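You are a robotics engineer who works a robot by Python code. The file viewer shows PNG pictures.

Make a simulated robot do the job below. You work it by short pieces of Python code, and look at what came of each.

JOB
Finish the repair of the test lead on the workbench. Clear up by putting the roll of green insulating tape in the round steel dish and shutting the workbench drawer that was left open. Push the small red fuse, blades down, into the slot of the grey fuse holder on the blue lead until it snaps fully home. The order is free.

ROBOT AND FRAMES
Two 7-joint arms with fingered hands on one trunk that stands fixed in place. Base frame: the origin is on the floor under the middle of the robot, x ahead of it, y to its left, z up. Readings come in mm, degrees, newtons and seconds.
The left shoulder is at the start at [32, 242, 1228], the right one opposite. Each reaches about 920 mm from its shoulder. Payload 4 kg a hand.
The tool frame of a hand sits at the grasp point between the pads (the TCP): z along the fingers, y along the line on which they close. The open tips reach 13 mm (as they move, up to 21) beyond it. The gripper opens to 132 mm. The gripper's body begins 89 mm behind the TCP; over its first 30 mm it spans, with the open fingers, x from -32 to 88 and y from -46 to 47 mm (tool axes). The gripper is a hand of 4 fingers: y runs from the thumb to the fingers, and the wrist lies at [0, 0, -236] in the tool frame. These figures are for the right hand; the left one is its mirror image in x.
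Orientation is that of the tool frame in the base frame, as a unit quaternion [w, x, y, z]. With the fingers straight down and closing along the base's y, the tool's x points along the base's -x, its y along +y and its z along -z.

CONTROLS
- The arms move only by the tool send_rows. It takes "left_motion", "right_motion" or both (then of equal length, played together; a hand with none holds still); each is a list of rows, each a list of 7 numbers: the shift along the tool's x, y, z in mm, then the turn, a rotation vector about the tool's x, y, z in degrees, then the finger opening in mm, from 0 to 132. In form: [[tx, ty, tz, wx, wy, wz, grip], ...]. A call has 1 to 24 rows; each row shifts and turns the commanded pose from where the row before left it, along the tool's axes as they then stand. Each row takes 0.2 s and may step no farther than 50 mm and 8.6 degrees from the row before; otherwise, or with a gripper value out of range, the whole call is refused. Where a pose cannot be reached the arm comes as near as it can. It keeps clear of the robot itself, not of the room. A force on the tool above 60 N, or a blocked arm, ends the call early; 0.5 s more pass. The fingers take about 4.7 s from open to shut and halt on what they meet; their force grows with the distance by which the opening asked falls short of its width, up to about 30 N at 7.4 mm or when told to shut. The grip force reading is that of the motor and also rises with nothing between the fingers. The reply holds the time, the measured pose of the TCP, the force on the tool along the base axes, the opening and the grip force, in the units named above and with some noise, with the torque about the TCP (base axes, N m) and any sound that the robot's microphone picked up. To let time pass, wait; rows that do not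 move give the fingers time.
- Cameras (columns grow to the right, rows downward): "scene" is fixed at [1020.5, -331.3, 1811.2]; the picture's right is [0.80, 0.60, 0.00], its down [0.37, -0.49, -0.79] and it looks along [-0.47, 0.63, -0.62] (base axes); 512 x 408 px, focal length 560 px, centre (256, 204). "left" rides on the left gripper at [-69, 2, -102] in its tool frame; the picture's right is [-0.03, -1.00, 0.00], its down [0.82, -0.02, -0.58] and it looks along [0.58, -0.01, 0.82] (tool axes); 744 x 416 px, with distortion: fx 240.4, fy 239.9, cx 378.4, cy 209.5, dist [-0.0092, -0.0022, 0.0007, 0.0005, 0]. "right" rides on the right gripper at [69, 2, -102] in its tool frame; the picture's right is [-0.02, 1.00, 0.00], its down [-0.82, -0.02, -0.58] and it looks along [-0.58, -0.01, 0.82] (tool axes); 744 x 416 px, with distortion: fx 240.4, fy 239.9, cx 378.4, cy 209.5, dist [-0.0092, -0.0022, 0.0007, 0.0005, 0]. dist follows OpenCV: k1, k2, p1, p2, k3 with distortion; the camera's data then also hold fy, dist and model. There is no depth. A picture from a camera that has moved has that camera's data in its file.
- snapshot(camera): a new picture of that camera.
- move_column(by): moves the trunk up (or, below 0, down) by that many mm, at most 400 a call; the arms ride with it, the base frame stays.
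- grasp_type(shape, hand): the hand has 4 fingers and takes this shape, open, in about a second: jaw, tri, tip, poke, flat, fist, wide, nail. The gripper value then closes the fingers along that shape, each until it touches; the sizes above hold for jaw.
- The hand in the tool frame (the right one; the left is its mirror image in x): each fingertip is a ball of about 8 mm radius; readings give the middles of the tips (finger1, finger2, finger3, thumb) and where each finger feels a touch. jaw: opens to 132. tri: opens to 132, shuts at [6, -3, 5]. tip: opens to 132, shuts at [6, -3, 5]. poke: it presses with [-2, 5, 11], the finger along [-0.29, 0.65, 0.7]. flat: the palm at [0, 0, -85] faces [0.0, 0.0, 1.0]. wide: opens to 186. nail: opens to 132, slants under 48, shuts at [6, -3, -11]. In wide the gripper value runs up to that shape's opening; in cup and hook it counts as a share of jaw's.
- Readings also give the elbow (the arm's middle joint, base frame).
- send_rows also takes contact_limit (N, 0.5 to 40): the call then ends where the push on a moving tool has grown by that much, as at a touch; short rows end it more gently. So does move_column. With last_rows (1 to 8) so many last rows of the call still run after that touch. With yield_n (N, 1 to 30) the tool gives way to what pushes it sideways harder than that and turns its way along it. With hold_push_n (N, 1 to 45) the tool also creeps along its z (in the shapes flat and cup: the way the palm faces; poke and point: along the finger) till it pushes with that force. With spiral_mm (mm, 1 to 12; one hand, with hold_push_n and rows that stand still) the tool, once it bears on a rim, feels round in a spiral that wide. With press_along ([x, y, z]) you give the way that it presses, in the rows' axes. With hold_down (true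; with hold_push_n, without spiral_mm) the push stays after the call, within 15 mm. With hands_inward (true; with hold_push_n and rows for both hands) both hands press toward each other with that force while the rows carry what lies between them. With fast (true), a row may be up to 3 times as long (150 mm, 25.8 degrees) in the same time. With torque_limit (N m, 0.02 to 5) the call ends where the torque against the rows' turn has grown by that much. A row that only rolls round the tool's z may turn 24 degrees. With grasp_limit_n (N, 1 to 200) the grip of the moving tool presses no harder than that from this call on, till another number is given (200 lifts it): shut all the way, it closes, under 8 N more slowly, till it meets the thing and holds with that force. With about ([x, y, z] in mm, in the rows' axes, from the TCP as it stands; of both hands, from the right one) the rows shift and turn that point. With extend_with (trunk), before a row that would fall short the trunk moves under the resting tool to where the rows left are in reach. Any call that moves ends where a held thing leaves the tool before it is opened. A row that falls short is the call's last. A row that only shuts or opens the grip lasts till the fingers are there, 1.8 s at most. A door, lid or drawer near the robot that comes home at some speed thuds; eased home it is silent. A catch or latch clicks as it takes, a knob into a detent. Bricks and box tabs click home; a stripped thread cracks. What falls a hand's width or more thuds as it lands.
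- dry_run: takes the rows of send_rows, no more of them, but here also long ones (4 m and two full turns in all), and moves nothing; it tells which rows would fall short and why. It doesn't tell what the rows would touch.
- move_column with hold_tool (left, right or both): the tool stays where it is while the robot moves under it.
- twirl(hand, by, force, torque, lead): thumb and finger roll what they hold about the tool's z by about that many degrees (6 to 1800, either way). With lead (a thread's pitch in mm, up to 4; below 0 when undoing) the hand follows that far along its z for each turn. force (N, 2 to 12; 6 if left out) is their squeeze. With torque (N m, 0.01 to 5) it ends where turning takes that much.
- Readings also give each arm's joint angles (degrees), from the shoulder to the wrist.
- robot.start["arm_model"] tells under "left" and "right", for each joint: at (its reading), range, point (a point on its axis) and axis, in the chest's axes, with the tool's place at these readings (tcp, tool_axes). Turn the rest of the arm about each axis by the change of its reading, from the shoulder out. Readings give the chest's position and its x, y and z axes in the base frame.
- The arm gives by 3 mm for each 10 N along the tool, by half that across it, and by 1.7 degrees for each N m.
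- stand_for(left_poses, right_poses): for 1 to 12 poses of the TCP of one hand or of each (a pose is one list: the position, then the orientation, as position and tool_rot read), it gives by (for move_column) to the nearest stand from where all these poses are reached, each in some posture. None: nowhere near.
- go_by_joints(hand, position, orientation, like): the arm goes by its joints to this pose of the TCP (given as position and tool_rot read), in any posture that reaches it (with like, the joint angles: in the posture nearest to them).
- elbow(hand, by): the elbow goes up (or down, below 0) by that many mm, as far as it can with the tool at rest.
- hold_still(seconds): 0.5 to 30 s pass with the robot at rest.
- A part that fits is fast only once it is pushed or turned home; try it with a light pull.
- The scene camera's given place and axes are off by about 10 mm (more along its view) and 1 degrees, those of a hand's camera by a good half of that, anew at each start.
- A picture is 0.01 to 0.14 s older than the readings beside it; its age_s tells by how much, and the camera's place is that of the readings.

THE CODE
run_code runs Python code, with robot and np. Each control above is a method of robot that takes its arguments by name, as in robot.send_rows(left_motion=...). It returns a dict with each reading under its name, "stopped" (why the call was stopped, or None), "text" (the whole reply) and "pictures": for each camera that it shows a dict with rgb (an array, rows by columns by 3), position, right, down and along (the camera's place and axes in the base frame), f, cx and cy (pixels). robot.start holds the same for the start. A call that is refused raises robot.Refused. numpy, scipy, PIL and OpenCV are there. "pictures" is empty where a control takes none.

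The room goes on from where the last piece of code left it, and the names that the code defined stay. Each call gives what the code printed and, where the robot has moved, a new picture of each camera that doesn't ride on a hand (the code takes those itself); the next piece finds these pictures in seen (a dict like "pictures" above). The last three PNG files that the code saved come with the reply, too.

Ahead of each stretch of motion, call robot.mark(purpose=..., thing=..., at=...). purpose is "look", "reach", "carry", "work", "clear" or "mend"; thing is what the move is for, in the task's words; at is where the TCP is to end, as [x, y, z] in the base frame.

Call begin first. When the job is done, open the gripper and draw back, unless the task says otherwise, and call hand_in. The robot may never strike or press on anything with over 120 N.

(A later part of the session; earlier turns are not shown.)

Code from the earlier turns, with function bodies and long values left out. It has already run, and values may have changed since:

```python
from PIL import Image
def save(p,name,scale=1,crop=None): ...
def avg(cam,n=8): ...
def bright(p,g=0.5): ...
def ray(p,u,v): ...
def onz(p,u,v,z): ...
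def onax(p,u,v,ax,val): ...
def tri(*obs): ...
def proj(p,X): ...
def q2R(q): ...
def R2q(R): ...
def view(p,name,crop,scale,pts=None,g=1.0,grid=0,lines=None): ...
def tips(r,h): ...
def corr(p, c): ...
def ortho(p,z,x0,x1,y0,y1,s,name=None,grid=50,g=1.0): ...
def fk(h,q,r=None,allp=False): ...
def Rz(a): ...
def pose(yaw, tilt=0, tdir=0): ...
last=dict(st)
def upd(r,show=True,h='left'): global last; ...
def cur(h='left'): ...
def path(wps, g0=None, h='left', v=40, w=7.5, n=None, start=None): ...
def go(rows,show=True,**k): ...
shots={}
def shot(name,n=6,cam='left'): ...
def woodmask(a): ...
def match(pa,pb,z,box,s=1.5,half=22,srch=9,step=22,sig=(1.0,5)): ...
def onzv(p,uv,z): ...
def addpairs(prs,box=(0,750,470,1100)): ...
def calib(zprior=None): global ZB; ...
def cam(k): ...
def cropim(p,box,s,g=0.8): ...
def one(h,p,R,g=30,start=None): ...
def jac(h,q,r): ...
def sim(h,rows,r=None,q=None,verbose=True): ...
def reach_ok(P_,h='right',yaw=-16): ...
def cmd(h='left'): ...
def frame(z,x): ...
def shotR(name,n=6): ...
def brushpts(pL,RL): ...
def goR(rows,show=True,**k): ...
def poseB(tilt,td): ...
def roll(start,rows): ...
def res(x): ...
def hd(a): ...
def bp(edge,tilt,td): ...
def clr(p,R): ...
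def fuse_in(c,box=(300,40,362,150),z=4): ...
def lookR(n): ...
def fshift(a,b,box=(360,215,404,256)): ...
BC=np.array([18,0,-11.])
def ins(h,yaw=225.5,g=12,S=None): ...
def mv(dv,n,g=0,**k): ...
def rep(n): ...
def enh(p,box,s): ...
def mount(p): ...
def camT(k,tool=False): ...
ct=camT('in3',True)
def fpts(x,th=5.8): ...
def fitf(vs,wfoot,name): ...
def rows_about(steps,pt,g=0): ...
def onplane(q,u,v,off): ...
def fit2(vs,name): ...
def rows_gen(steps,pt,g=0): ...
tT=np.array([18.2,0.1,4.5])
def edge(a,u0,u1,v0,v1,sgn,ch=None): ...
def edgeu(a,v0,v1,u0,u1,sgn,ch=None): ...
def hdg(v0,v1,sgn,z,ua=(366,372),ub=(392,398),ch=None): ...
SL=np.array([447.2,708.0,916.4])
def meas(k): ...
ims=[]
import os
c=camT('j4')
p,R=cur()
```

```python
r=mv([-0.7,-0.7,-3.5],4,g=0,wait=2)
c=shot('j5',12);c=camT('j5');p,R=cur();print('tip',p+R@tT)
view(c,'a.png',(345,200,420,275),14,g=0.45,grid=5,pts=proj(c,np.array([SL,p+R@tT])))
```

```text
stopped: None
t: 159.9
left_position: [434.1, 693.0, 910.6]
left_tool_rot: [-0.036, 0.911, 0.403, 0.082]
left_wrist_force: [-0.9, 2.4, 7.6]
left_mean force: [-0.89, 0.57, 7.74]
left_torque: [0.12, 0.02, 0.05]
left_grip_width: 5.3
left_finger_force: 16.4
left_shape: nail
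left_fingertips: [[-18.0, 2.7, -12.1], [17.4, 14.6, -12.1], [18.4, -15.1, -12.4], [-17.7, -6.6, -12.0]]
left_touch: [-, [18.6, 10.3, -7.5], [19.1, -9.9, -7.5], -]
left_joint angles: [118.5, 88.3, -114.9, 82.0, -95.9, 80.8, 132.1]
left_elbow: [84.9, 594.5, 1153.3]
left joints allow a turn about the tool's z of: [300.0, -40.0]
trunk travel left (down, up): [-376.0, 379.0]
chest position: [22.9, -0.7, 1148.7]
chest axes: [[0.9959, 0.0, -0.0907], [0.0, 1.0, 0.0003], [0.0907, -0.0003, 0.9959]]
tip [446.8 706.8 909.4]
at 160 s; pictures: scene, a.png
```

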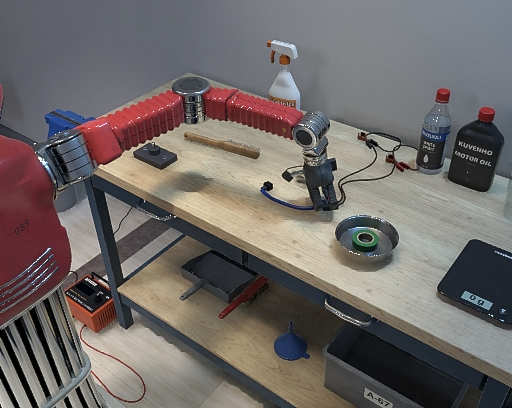

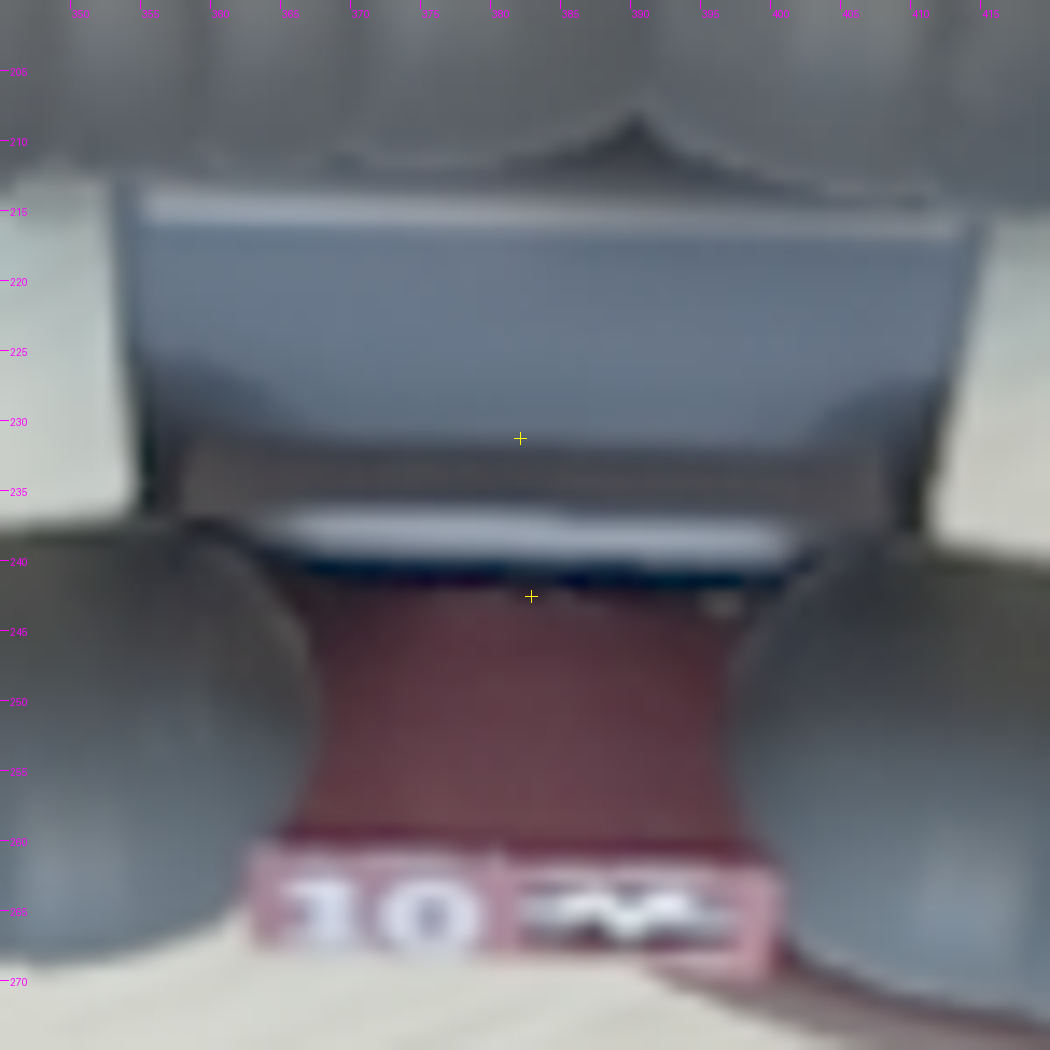

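```python
r=mv([0,0,-6],5,g=0,wait=2,contact_limit=20)
c=shot('j6',12);c=camT('j6');p,R=cur();print('tip',p+R@tT)
view(c,'a.png',(345,205,420,280),14,g=0.45,grid=5,pts=proj(c,np.array([SL,p+R@tT])))
```

```text
stopped: None
t: 161.8
left_position: [433.3, 692.9, 909.9]
left_tool_rot: [-0.036, 0.91, 0.404, 0.086]
left_wrist_force: [-0.3, 3.2, 17.0]
left_mean force: [-0.6, 2.92, 18.1]
left_torque: [0.14, -0.01, 0.02]
left_grip_width: 5.2
left_finger_force: 21.5
left_shape: nail
left_fingertips: [[-18.0, 2.7, -12.1], [17.4, 14.6, -12.1], [18.5, -14.7, -12.6], [-18.6, -7.5, -12.1]]
left_touch: [-, [19.1, 9.9, -7.5], [19.0, -10.7, -7.4], -]
left_joint angles: [118.2, 88.3, -114.7, 82.1, -96.0, 80.2, 132.1]
left_elbow: [84.9, 594.5, 1153.3]
left joints allow a turn about the tool's z of: [300.0, -40.0]
trunk travel left (down, up): [-376.0, 379.0]
chest position: [23.2, -1.3, 1148.7]
chest axes: [[0.9959, 0.0001, -0.0901], [0.0, 1.0, 0.0011], [0.0901, -0.0011, 0.9959]]
tip [445.9 706.7 908.9]
at 162 s; pictures: scene, a.png
```

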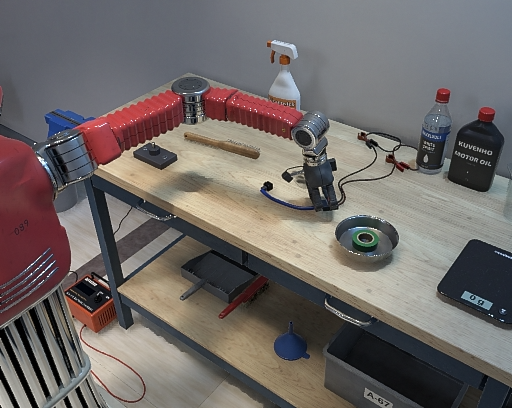

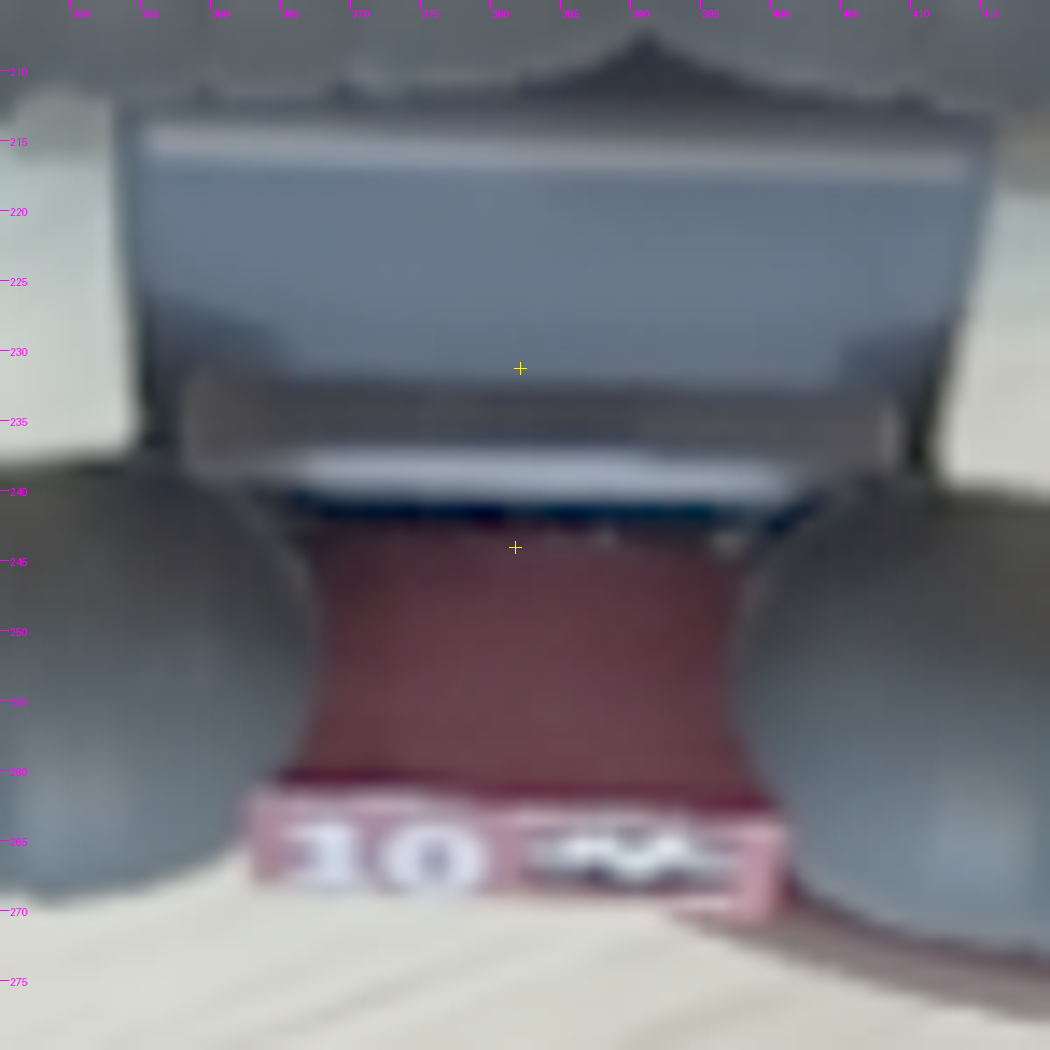

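```python
r=mv([0.3,1.2,-8],6,g=0,wait=2,contact_limit=16,grasp_limit_n=30)
c=shot('j7',12);c=camT('j7');p,R=cur();print('tip',p+R@tT)
view(c,'a.png',(345,205,420,280),14,g=0.45,grid=5,pts=proj(c,np.array([SL,p+R@tT])))
```

```text
stopped: None
t: 163.9
left_position: [434.7, 692.4, 909.7]
left_tool_rot: [-0.036, 0.91, 0.404, 0.088]
left_wrist_force: [-2.1, 1.1, 28.4]
left_mean force: [-3.3, 1.7, 29.01]
left_torque: [0.19, -0.01, 0.04]
left_grip_width: 4.9
left_finger_force: 30.3
left_shape: nail
left_fingertips: [[-18.0, 2.7, -12.1], [17.2, 14.3, -13.7], [18.5, -14.7, -12.6], [-19.3, -6.6, -12.1]]
left_touch: [-, [20.1, 9.7, -7.3], [19.3, -10.8, -6.8], -]
left_joint angles: [117.8, 88.2, -114.7, 81.9, -95.9, 79.6, 132.1]
left_elbow: [84.9, 594.5, 1153.3]
left joints allow a turn about the tool's z of: [300.0, -40.0]
trunk travel left (down, up): [-376.0, 379.0]
chest position: [22.2, -3.1, 1148.8]
chest axes: [[0.996, 0.0002, -0.0891], [0.0, 1.0, 0.0021], [0.0891, -0.0021, 0.996]]
tip [447.3 706.2 908.7]
at 164 s; pictures: scene, a.png
```

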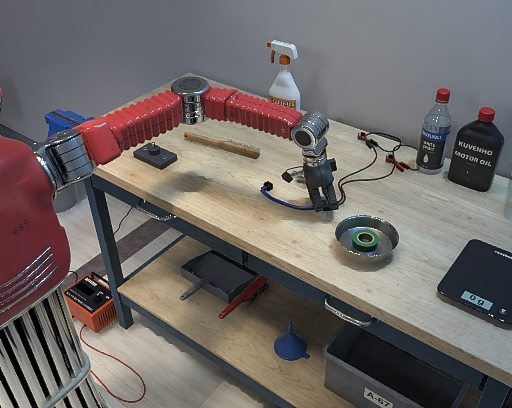

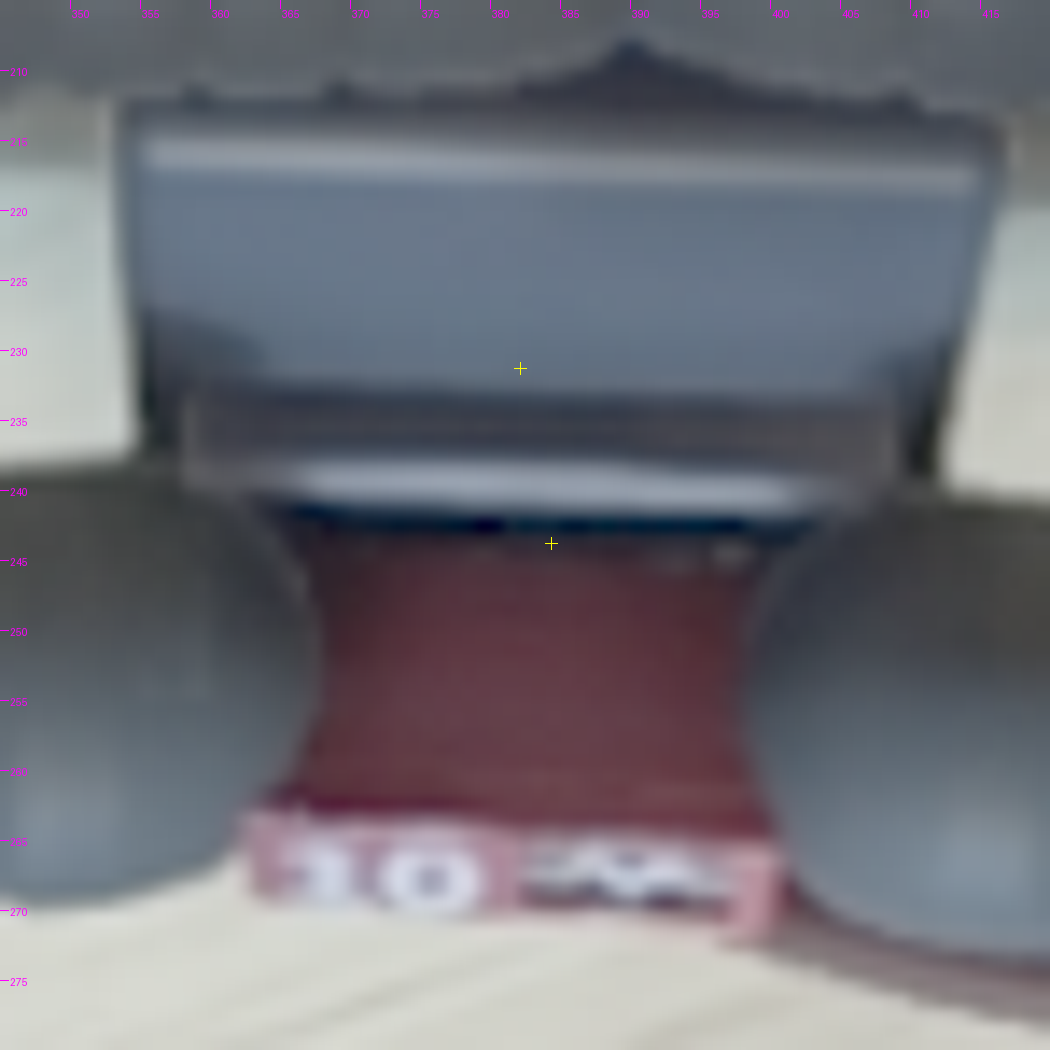

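```python
cL=cmd('left');p,R=cur();print(cL[0],p)
up=p[2]-cL[0][2]-4.0
robot.mark(purpose='reach',thing='small red fuse',at=[434,693,929])
Rc=cL[1]
def rw(dv,g): return [*(Rc.T@np.array(dv,float)),0,0,0,g]
rows=[rw([0,0,up/3],0)]*3+[rw([0,0,0],24)]*2
r=go(rows)
c=shot('j8',12);c=camT('j8');p,R=cur()
view(c,'a.png',(345,205,420,280),14,g=0.45,grid=5,pts=proj(c,np.array([SL])))
```

```text
[433.8 694.4 892.9] [434.7 692.4 909.7]
stopped: None
t: 166.2
left_position: [434.5, 694.1, 910.5]
left_tool_rot: [-0.034, 0.91, 0.404, 0.084]
left_wrist_force: [-0.3, -0.1, 7.0]
left_mean force: [-0.12, 0.55, 6.79]
left_torque: [0.01, -0.13, 0.01]
left_grip_width: 24.8
left_finger_force: 0.1
left_shape: nail
left_fingertips: [[-18.3, 20.5, -10.7], [17.8, 20.9, -12.1], [17.6, -23.3, -9.3], [-18.3, -19.3, -10.8]]
left_touch: [-, [13.4, 16.2, -3.9], -, -]
left_joint angles: [117.7, 88.3, -114.2, 81.8, -95.7, 80.5, 131.7]
left_elbow: [84.9, 594.5, 1153.3]
left joints allow a turn about the tool's z of: [300.0, -40.0]
trunk travel left (down, up): [-376.0, 379.0]
chest position: [24.2, -0.4, 1148.6]
chest axes: [[0.9959, 0.0001, -0.0909], [0.0, 1.0, 0.0004], [0.0909, -0.0004, 0.9959]]
at 166 s; pictures: scene, a.png
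```

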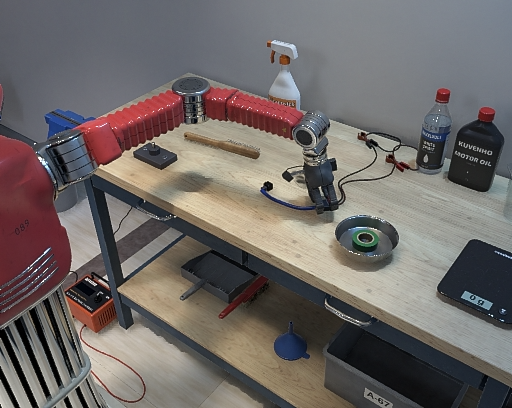

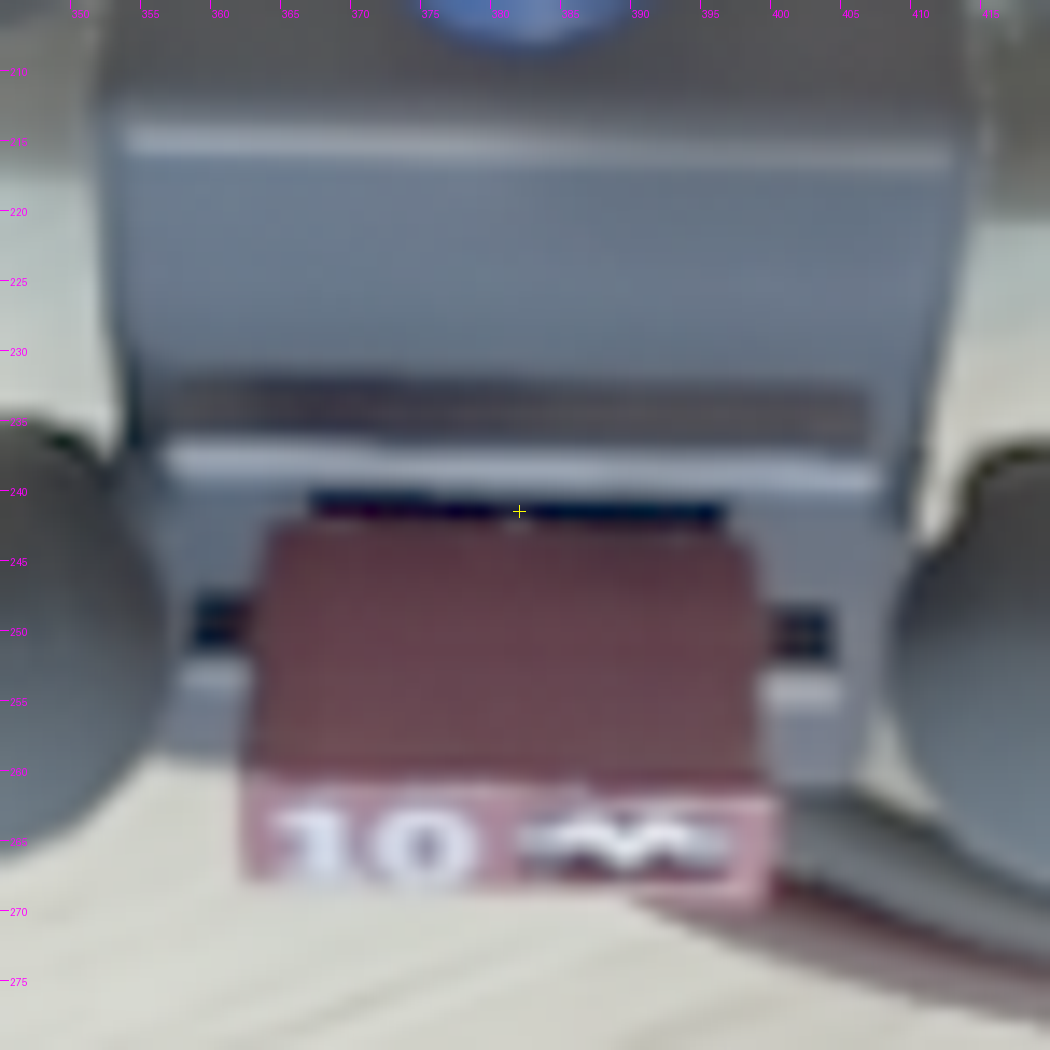

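```python
Hh=onz(c,381.3,264.8,931.6);print('head',Hh, onz(c,381.6,241.6,916.4))
cL=cmd('left');Rp=pose(227.7,1,47.7);Hc=np.array([447.0,707.5,931.6])
pp=Hc+[0,0,8+6]-Rp@BC
rows=path([(cL[0]+[0,0,12],cL[1],24),(pp,Rp,22)],g0=24,start=cL,v=10,w=5)
rows+= [[0,0,0,0,0,0,0]]
print(np.array(rows))
robot.mark(purpose='reach',thing='small red fuse',at=[float(x) for x in pp])
r=go(rows,grasp_limit_n=10)
c=shot('j9',12);c=camT('j9');p,R=cur();print(p+R@BC)
view(c,'a.png',(335,195,430,280),12,g=0.5,grid=5,pts=proj(c,np.array([SL,Hc,p+R@BC])))
```

```text
head [446.8 707.  931.6] [447.5 707.9 916.4]
[[ 0.9  0.  -5.   0.   0.  -0.  24. ]
 [ 1.7  0.1 -9.6  0.  -1.5 -0.  23.7]
 [ 1.7  1.  -9.1  0.1 -5.  -0.  22.6]
 [ 0.5  0.8 -4.4  0.  -2.5 -0.  22. ]
 [ 0.   0.   0.   0.   0.   0.   0. ]]
stopped: None
t: 169.1
left_position: [436.6, 694.6, 934.7]
left_tool_rot: [-0.002, 0.914, 0.406, 0.006]
left_wrist_force: [-0.2, 0.3, -0.4]
left_torque: [0.01, -0.01, -0.03]
left_grip_width: 0.0
left_finger_force: 3.3
left_shape: nail
left_fingertips: [[-18.2, 5.5, -11.3], [18.1, 6.0, -10.2], [18.4, -6.0, -9.8], [-18.4, -6.9, -10.9]]
left_joint angles: [117.4, 81.7, -112.5, 69.3, -87.4, 89.9, 124.7]
left_elbow: [120.7, 588.4, 1169.1]
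left joints allow a turn about the tool's z of: [290.0, -40.0]
trunk travel left (down, up): [-376.0, 379.0]
chest position: [24.6, -0.0, 1148.6]
chest axes: [[0.9958, 0.0, -0.0912], [0.0, 1.0, 0.0], [0.0912, 0.0, 0.9958]]
[448.6 707.9 945.9]
at 169 s; pictures: scene, a.png
```

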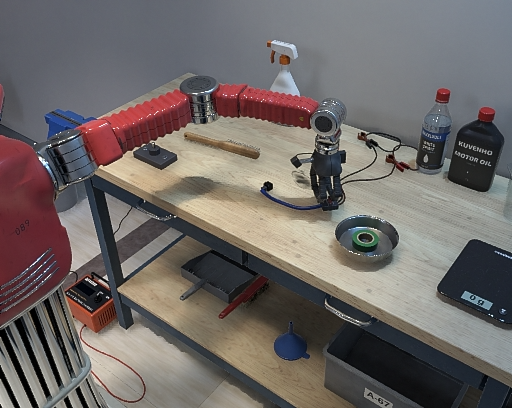

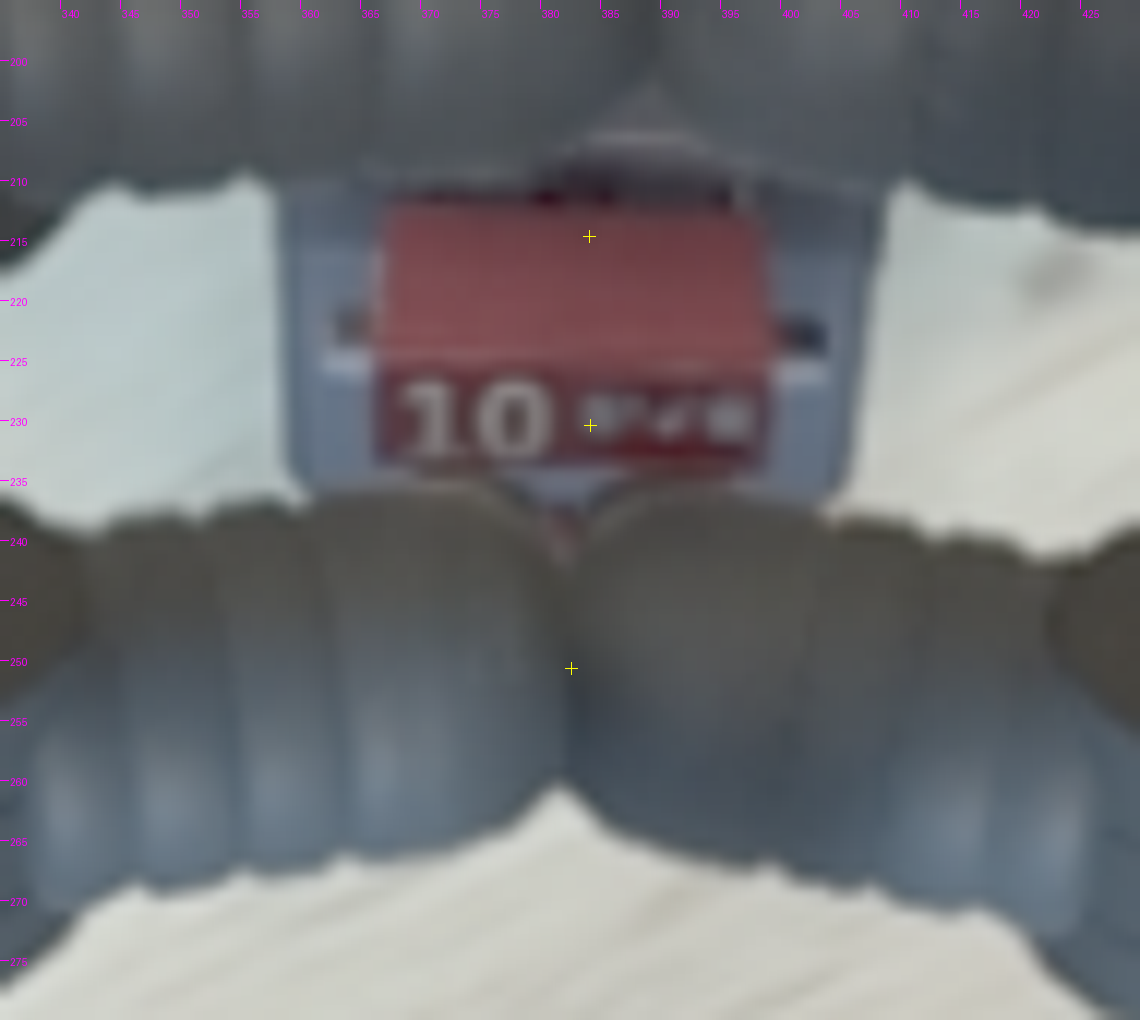

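```python
robot.mark(purpose='work',thing='small red fuse',at=[435,694,925])
r=mv([-0.4,-0.7,-10],4,g=0,contact_limit=5)
p,R=cur();print('ball',p+R@BC)
tc=last.get('left_touch');print(tc)
c=shot('j10',12);c=camT('j10')
view(c,'a.png',(335,195,430,280),12,g=0.5,grid=5,pts=proj(c,np.array([SL,Hc,p+R@BC])))
```

```text
stopped: stopped in row 4 (left hand): the force on the tool changed by as much as was asked; the commanded pose now lies on the row's line, as far along as the tool got
t: 170.7
left_position: [434.7, 692.8, 927.1]
left_tool_rot: [-0.004, 0.914, 0.405, 0.006]
left_wrist_force: [0.2, -1.0, 1.0]
left_torque: [0.02, -0.03, -0.03]
left_grip_width: 0.0
left_finger_force: 3.4
left_shape: nail
left_fingertips: [[-18.2, 5.5, -11.3], [18.0, 7.7, -10.7], [18.3, -6.3, -11.9], [-18.1, -7.7, -10.4]]
left_joint angles: [116.3, 81.8, -112.5, 69.5, -87.1, 88.7, 124.9]
left_elbow: [120.3, 588.1, 1166.3]
left joints allow a turn about the tool's z of: [290.0, -40.0]
trunk travel left (down, up): [-376.0, 379.0]
chest position: [24.5, -0.2, 1148.5]
chest axes: [[0.9958, 0.0, -0.0911], [0.0, 1.0, 0.0002], [0.0911, -0.0002, 0.9958]]
stopped in row 4 (left hand): the force on the tool changed by as much as was asked; the commanded pose now lies on the row's line, as far along as the tool got
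ball [446.7 706.  938.4]
[None, [13.4, 16.2, -3.9], None, None]
at 171 s; pictures: scene, a.png
```

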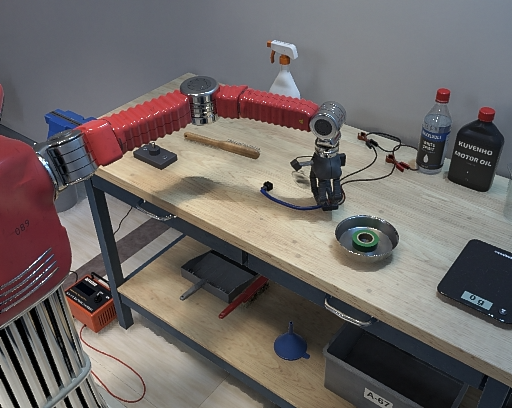

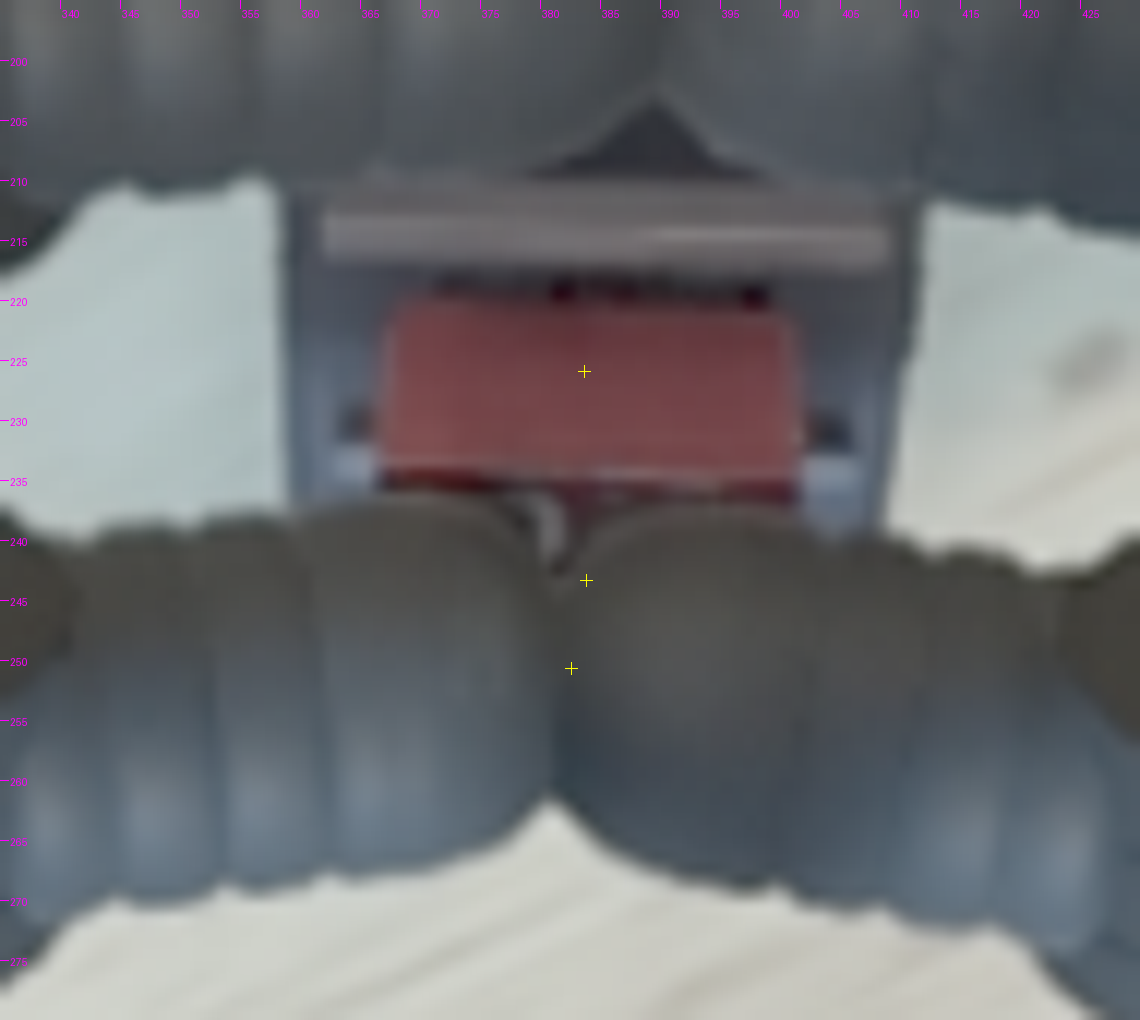

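```python
for k,vf,vb in [('j9',225.3,234.0),('j10',234.6,None)]:
    for z in ([2,3,4,5] if k=='j9' else [-5,-4,-3,-2]):
        print(k,z,onz(ct,383.5,vf,z), None if vb is None else onz(ct,383.5,vb,z))
print(proj(ct,np.array([BC,BC+[0,0,8],BC+[0,0,-1.4]])))
for k,v0,v1 in [('j1',257,260),('j8',262,265),('j9',226,232),('j10',231,234)]:
    a=meas(k);l,r_=edgeu(a,v0,v1,358,370,1,[1,0,-1]),edgeu(a,v0,v1,395,405,-1,[1,0,-1]);print(k,l,r_,r_-l)
for k,vn,vf in [('j8',238.3,253.8),('j10',215.3,233.8)]:
    cc=camT(k);p,R=shots[k]['tcp'];A,B=onz(cc,383,vn,920.5),onz(cc,383,vf,920.5);print(k,A,B,(A+B)/2,p+R@BC)
print(cmd('left')[0])
```

```text
j9 2 [11.7 -0.3  2. ] [18.  -0.6  2. ]
j9 3 [12.5 -0.4  3. ] [18.8 -0.7  3. ]
j9 4 [13.3 -0.4  4. ] [19.7 -0.7  4. ]
j9 5 [14.2 -0.5  5. ] [20.6 -0.8  5. ]
j10 -5 [12.3 -0.2 -5. ] None
j10 -4 [13.1 -0.3 -4. ] None
j10 -3 [14.  -0.4 -3. ] None
j10 -2 [14.9 -0.4 -2. ] None
[[382.6 250.7]
 [382.5 240.1]
 [382.7 252.7]]
j1 370.59732360097325 399.42193308550185 28.824609484528594
j8 369.37291666666664 400.4736842105263 31.10076754385966
j9 365.98772504091653 399.8558282208589 33.86810317994235
j10 366.414590747331 401.79464285714283 35.38005210981186
j8 [441.6 701.9 920.5] [450.5 712.8 920.5] [446.  707.4 920.5] [445.  705.8 924.6]
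j10 [440.5 699.1 920.5] [449.2 709.7 920.5] [444.8 704.4 920.5] [446.7 706.  938.4]
[434.5 693.8 926.7]
at 171 s; pictures: scene
```

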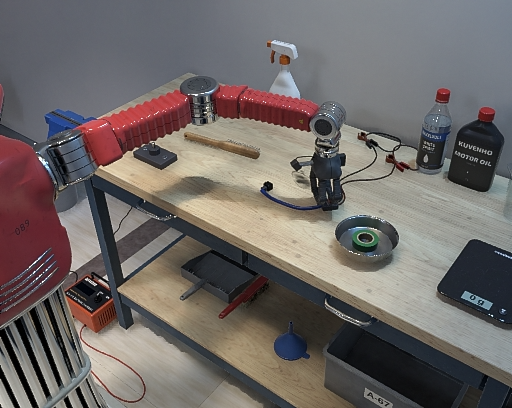

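```python
Rc=cmd('left')[1]
rows=[rw([-1.2,-1.6,-0.5],0)]+[rw([0,0,-2],0)]*7+[rw([0,0,0],0)]*2
r=go(rows,contact_limit=26)
p,R=cur();print('ball',p+R@BC)
c=shot('j11',12);c=camT('j11')
view(c,'a.png',(335,195,430,280),12,g=0.5,grid=5)
```

```text
stopped: None
t: 173.3
left_position: [436.2, 692.0, 919.0]
left_tool_rot: [-0.003, 0.914, 0.405, 0.014]
left_wrist_force: [-0.3, 1.7, 16.0]
left_mean force: [-0.91, 1.63, 16.11]
left_torque: [0.21, -0.14, 0.06]
left_grip_width: 1.8
left_finger_force: 2.6
left_shape: nail
left_fingertips: [[-18.2, 5.5, -11.3], [17.7, 7.4, -14.8], [18.2, -5.7, -15.1], [-18.1, -7.7, -10.4]]
left_touch: [-, [18.6, 5.1, -8.9], [16.4, -6.4, -8.1], -]
left_joint angles: [115.3, 82.4, -112.4, 70.7, -87.4, 87.0, 125.6]
left_elbow: [117.4, 586.0, 1164.1]
left joints allow a turn about the tool's z of: [290.0, -40.0]
trunk travel left (down, up): [-376.0, 379.0]
chest position: [22.3, -1.2, 1149.7]
chest axes: [[0.9959, 0.0001, -0.0902], [0.0, 1.0, 0.0011], [0.0902, -0.0011, 0.9959]]
heard: snap
ball [448.  705.1 930.5]
at 173 s; pictures: scene, a.png
```

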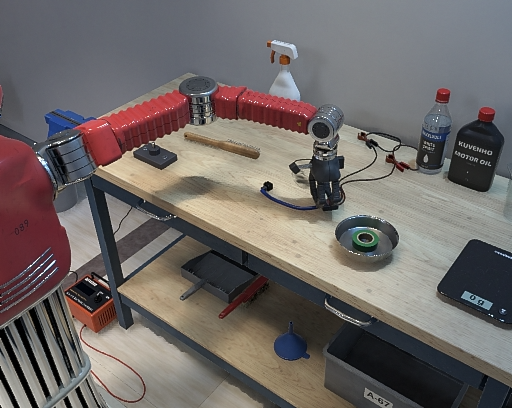

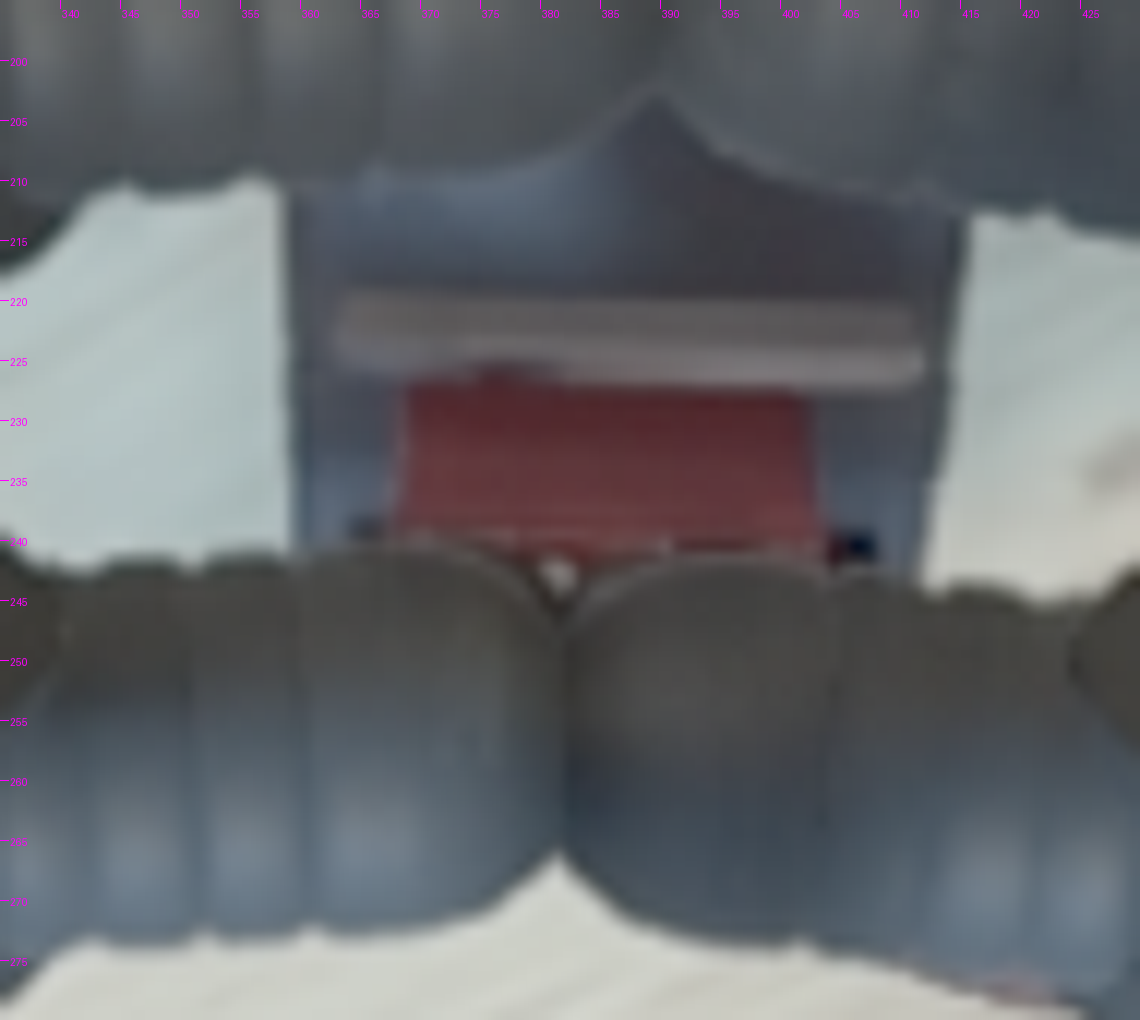

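```python
cL=cmd('left');Rc=cL[1];print(cL[0])
robot.mark(purpose='work',thing='small red fuse',at=[433.3,692.5,915.5])
up=925.5-cL[0][2]
rows=[rw([0,0,up/2],0)]*2+[rw([0,0,0],28)]
r=go(rows,grasp_limit_n=4)
p,R=cur();print('ball',p+R@BC)
c=shot('j12',12);c=camT('j12')
view(c,'a.png',(335,195,430,280),12,g=0.5,grid=5)
```

```text
[433.6 692.2 912.1]
stopped: None
t: 175.0
left_position: [432.1, 690.2, 927.0]
left_tool_rot: [-0.003, 0.915, 0.404, 0.006]
left_wrist_force: [-0.1, -0.2, 0.0]
left_torque: [0.02, 0.03, 0.06]
left_grip_width: 29.8
left_finger_force: 0.1
left_shape: nail
left_fingertips: [[-18.2, 22.8, -9.9], [18.5, 22.7, -10.3], [17.8, -22.3, -9.2], [-18.1, -23.1, -10.0]]
left_joint angles: [115.9, 82.7, -111.6, 71.0, -87.7, 89.1, 125.6]
left_elbow: [115.6, 588.7, 1165.0]
left joints allow a turn about the tool's z of: [290.0, -40.0]
trunk travel left (down, up): [-376.0, 379.0]
chest position: [24.4, -0.4, 1149.5]
chest axes: [[0.9958, 0.0, -0.0912], [0.0, 1.0, 0.0], [0.0912, 0.0, 0.9958]]
ball [444.1 703.4 938.2]
at 175 s; pictures: scene, a.png
```

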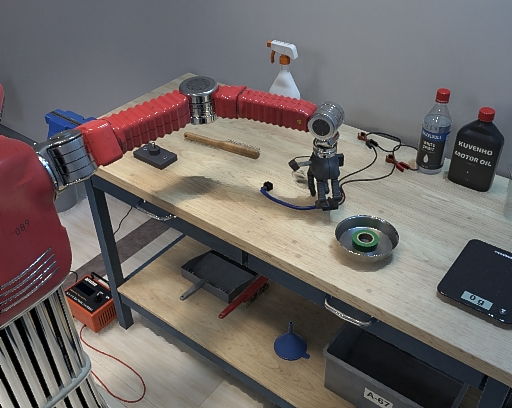

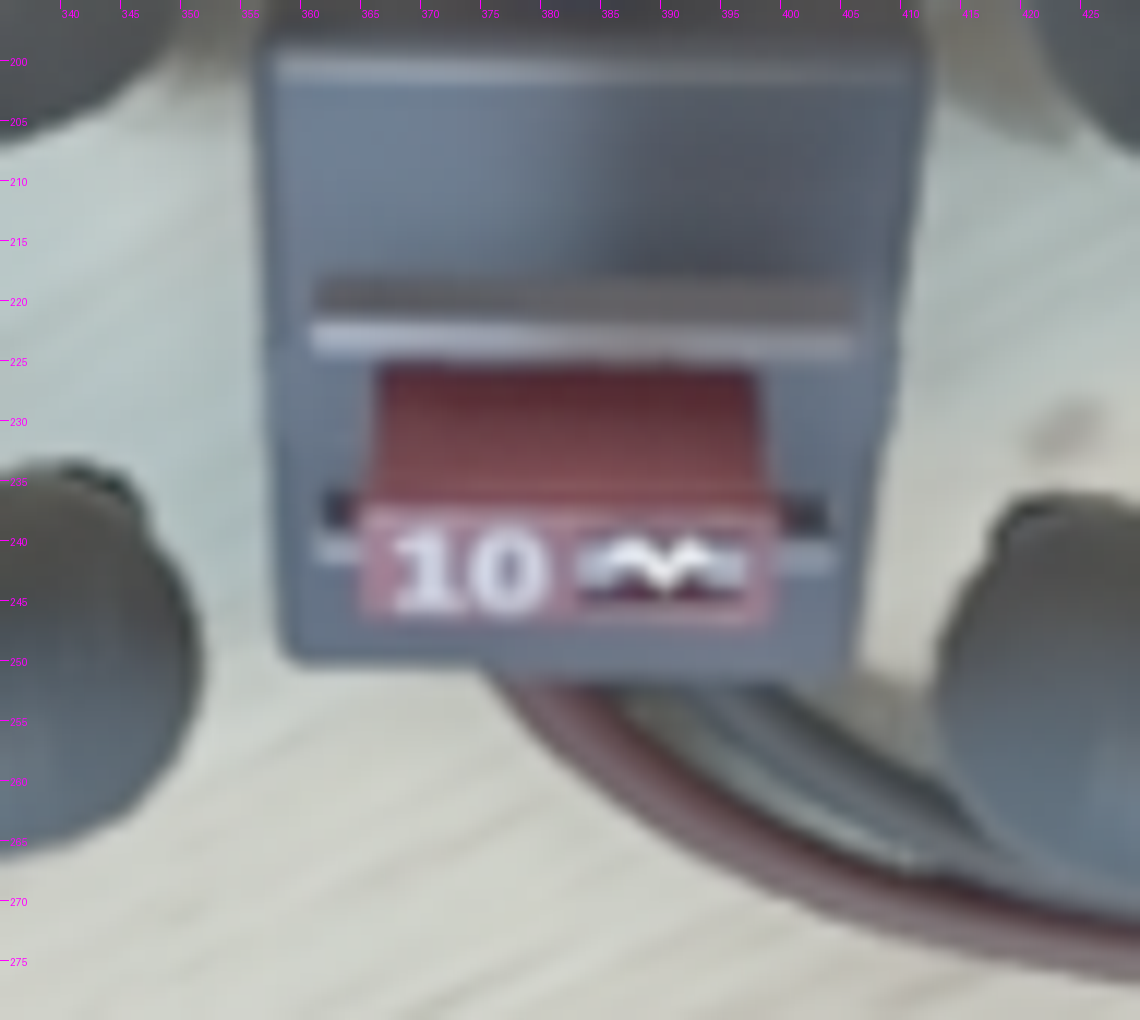

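```python
A,B=onz(c,383,223.3,920.5),onz(c,382.6,241.2,920.5);M=(A+B)/2;print(M,onz(c,382.3,242.3,928.3))
cL=cmd('left');Rc=cL[1];bc=cL[0]+Rc@BC;print(bc)
tg=np.array([(M[0]+446.3)/2,(M[1]+706.5)/2,927.3]);d=tg-bc;print(d)
rows=[rw(d*0.4,26),rw(d*0.4,24),rw(d*0.2,24),rw([0,0,0],0),rw([0,0,0],0)]
r=go(rows,grasp_limit_n=4)
p,R=cur();print('ball',p+R@BC)
c=shot('j13',12);c=camT('j13')
view(c,'a.png',(335,195,430,280),12,g=0.5,grid=5)
```

```text
[446.  706.1 920.5] [446.5 706.1 928.3]
[446.1 705.3 937.2]
[ 0.1  1.  -9.9]
stopped: None
t: 181.6
left_position: [433.0, 691.1, 915.8]
left_tool_rot: [-0.002, 0.914, 0.405, 0.006]
left_wrist_force: [0.3, 0.4, 0.2]
left_mean force: [-0.78, -0.04, -0.65]
left_torque: [0.02, 0.0, 0.05]
left_grip_width: 6.3
left_finger_force: 3.0
left_shape: nail
left_fingertips: [[-18.2, 4.1, -10.9], [18.1, 14.9, -11.2], [18.0, -15.9, -10.2], [-17.4, -9.1, -11.0]]
left_touch: [-, [17.5, 9.6, -11.4], [19.5, -9.2, -11.8], -]
left_joint angles: [114.6, 82.4, -112.0, 70.7, -87.2, 87.5, 125.5]
left_elbow: [119.2, 587.4, 1165.8]
left joints allow a turn about the tool's z of: [290.0, -40.0]
trunk travel left (down, up): [-376.0, 379.0]
chest position: [24.4, -0.4, 1149.5]
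chest axes: [[0.9958, 0.0, -0.0912], [0.0, 1.0, 0.0], [0.0912, 0.0, 0.9958]]
ball [445.  704.3 927. ]
at 185 s; pictures: scene, a.png
```

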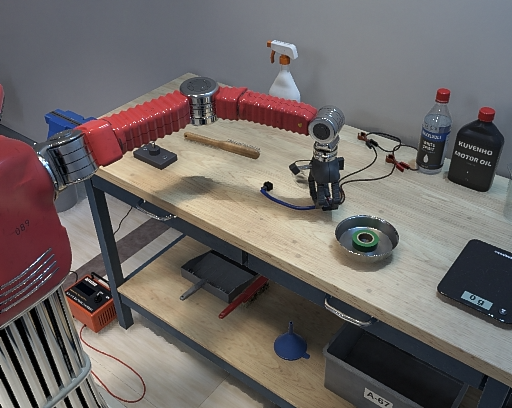

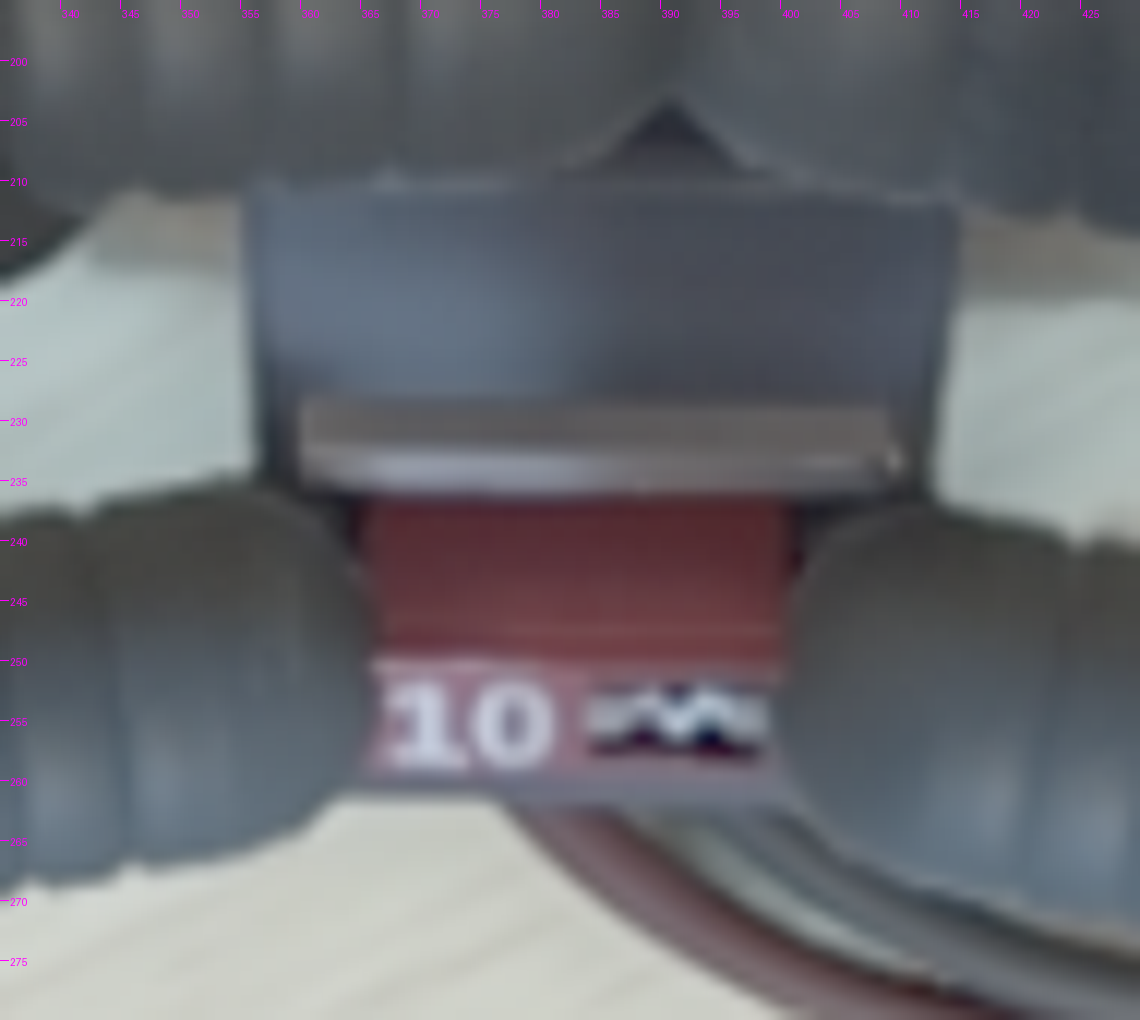

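```python
r=go([rw([0,0,1.7],0)]*3+[rw([0,0,0],0)]*2,contact_limit=3)
p,R=cur();print('ball',p+R@BC, cmd('left')[0])
c=shot('j14',8);c=camT('j14')
view(c,'a.png',(335,195,430,280),12,g=0.5,grid=5)
```

```text
stopped: None
t: 188.5
left_position: [434.1, 691.1, 920.9]
left_tool_rot: [-0.002, 0.914, 0.405, 0.006]
left_wrist_force: [-0.5, 0.4, 0.6]
left_mean force: [-0.32, -0.31, -0.52]
left_torque: [-0.02, 0.03, -0.01]
left_grip_width: 6.3
left_finger_force: 2.8
left_shape: nail
left_fingertips: [[-18.2, 4.1, -10.9], [18.4, 16.0, -12.1], [18.0, -15.9, -10.2], [-17.4, -9.1, -11.0]]
left_touch: [-, [17.8, 9.5, -11.7], [19.1, -10.2, -11.2], -]
left_joint angles: [114.9, 82.4, -111.6, 70.5, -87.3, 88.1, 125.4]
left_elbow: [119.2, 587.4, 1165.8]
left joints allow a turn about the tool's z of: [290.0, -40.0]
trunk travel left (down, up): [-376.0, 379.0]
chest position: [24.5, -0.3, 1149.5]
chest axes: [[0.9958, 0.0, -0.0913], [0.0, 1.0, -0.0001], [0.0913, 0.0001, 0.9958]]
ball [446.1 704.3 932.1] [433.9 692.7 920.4]
at 192 s; pictures: scene, a.png
```

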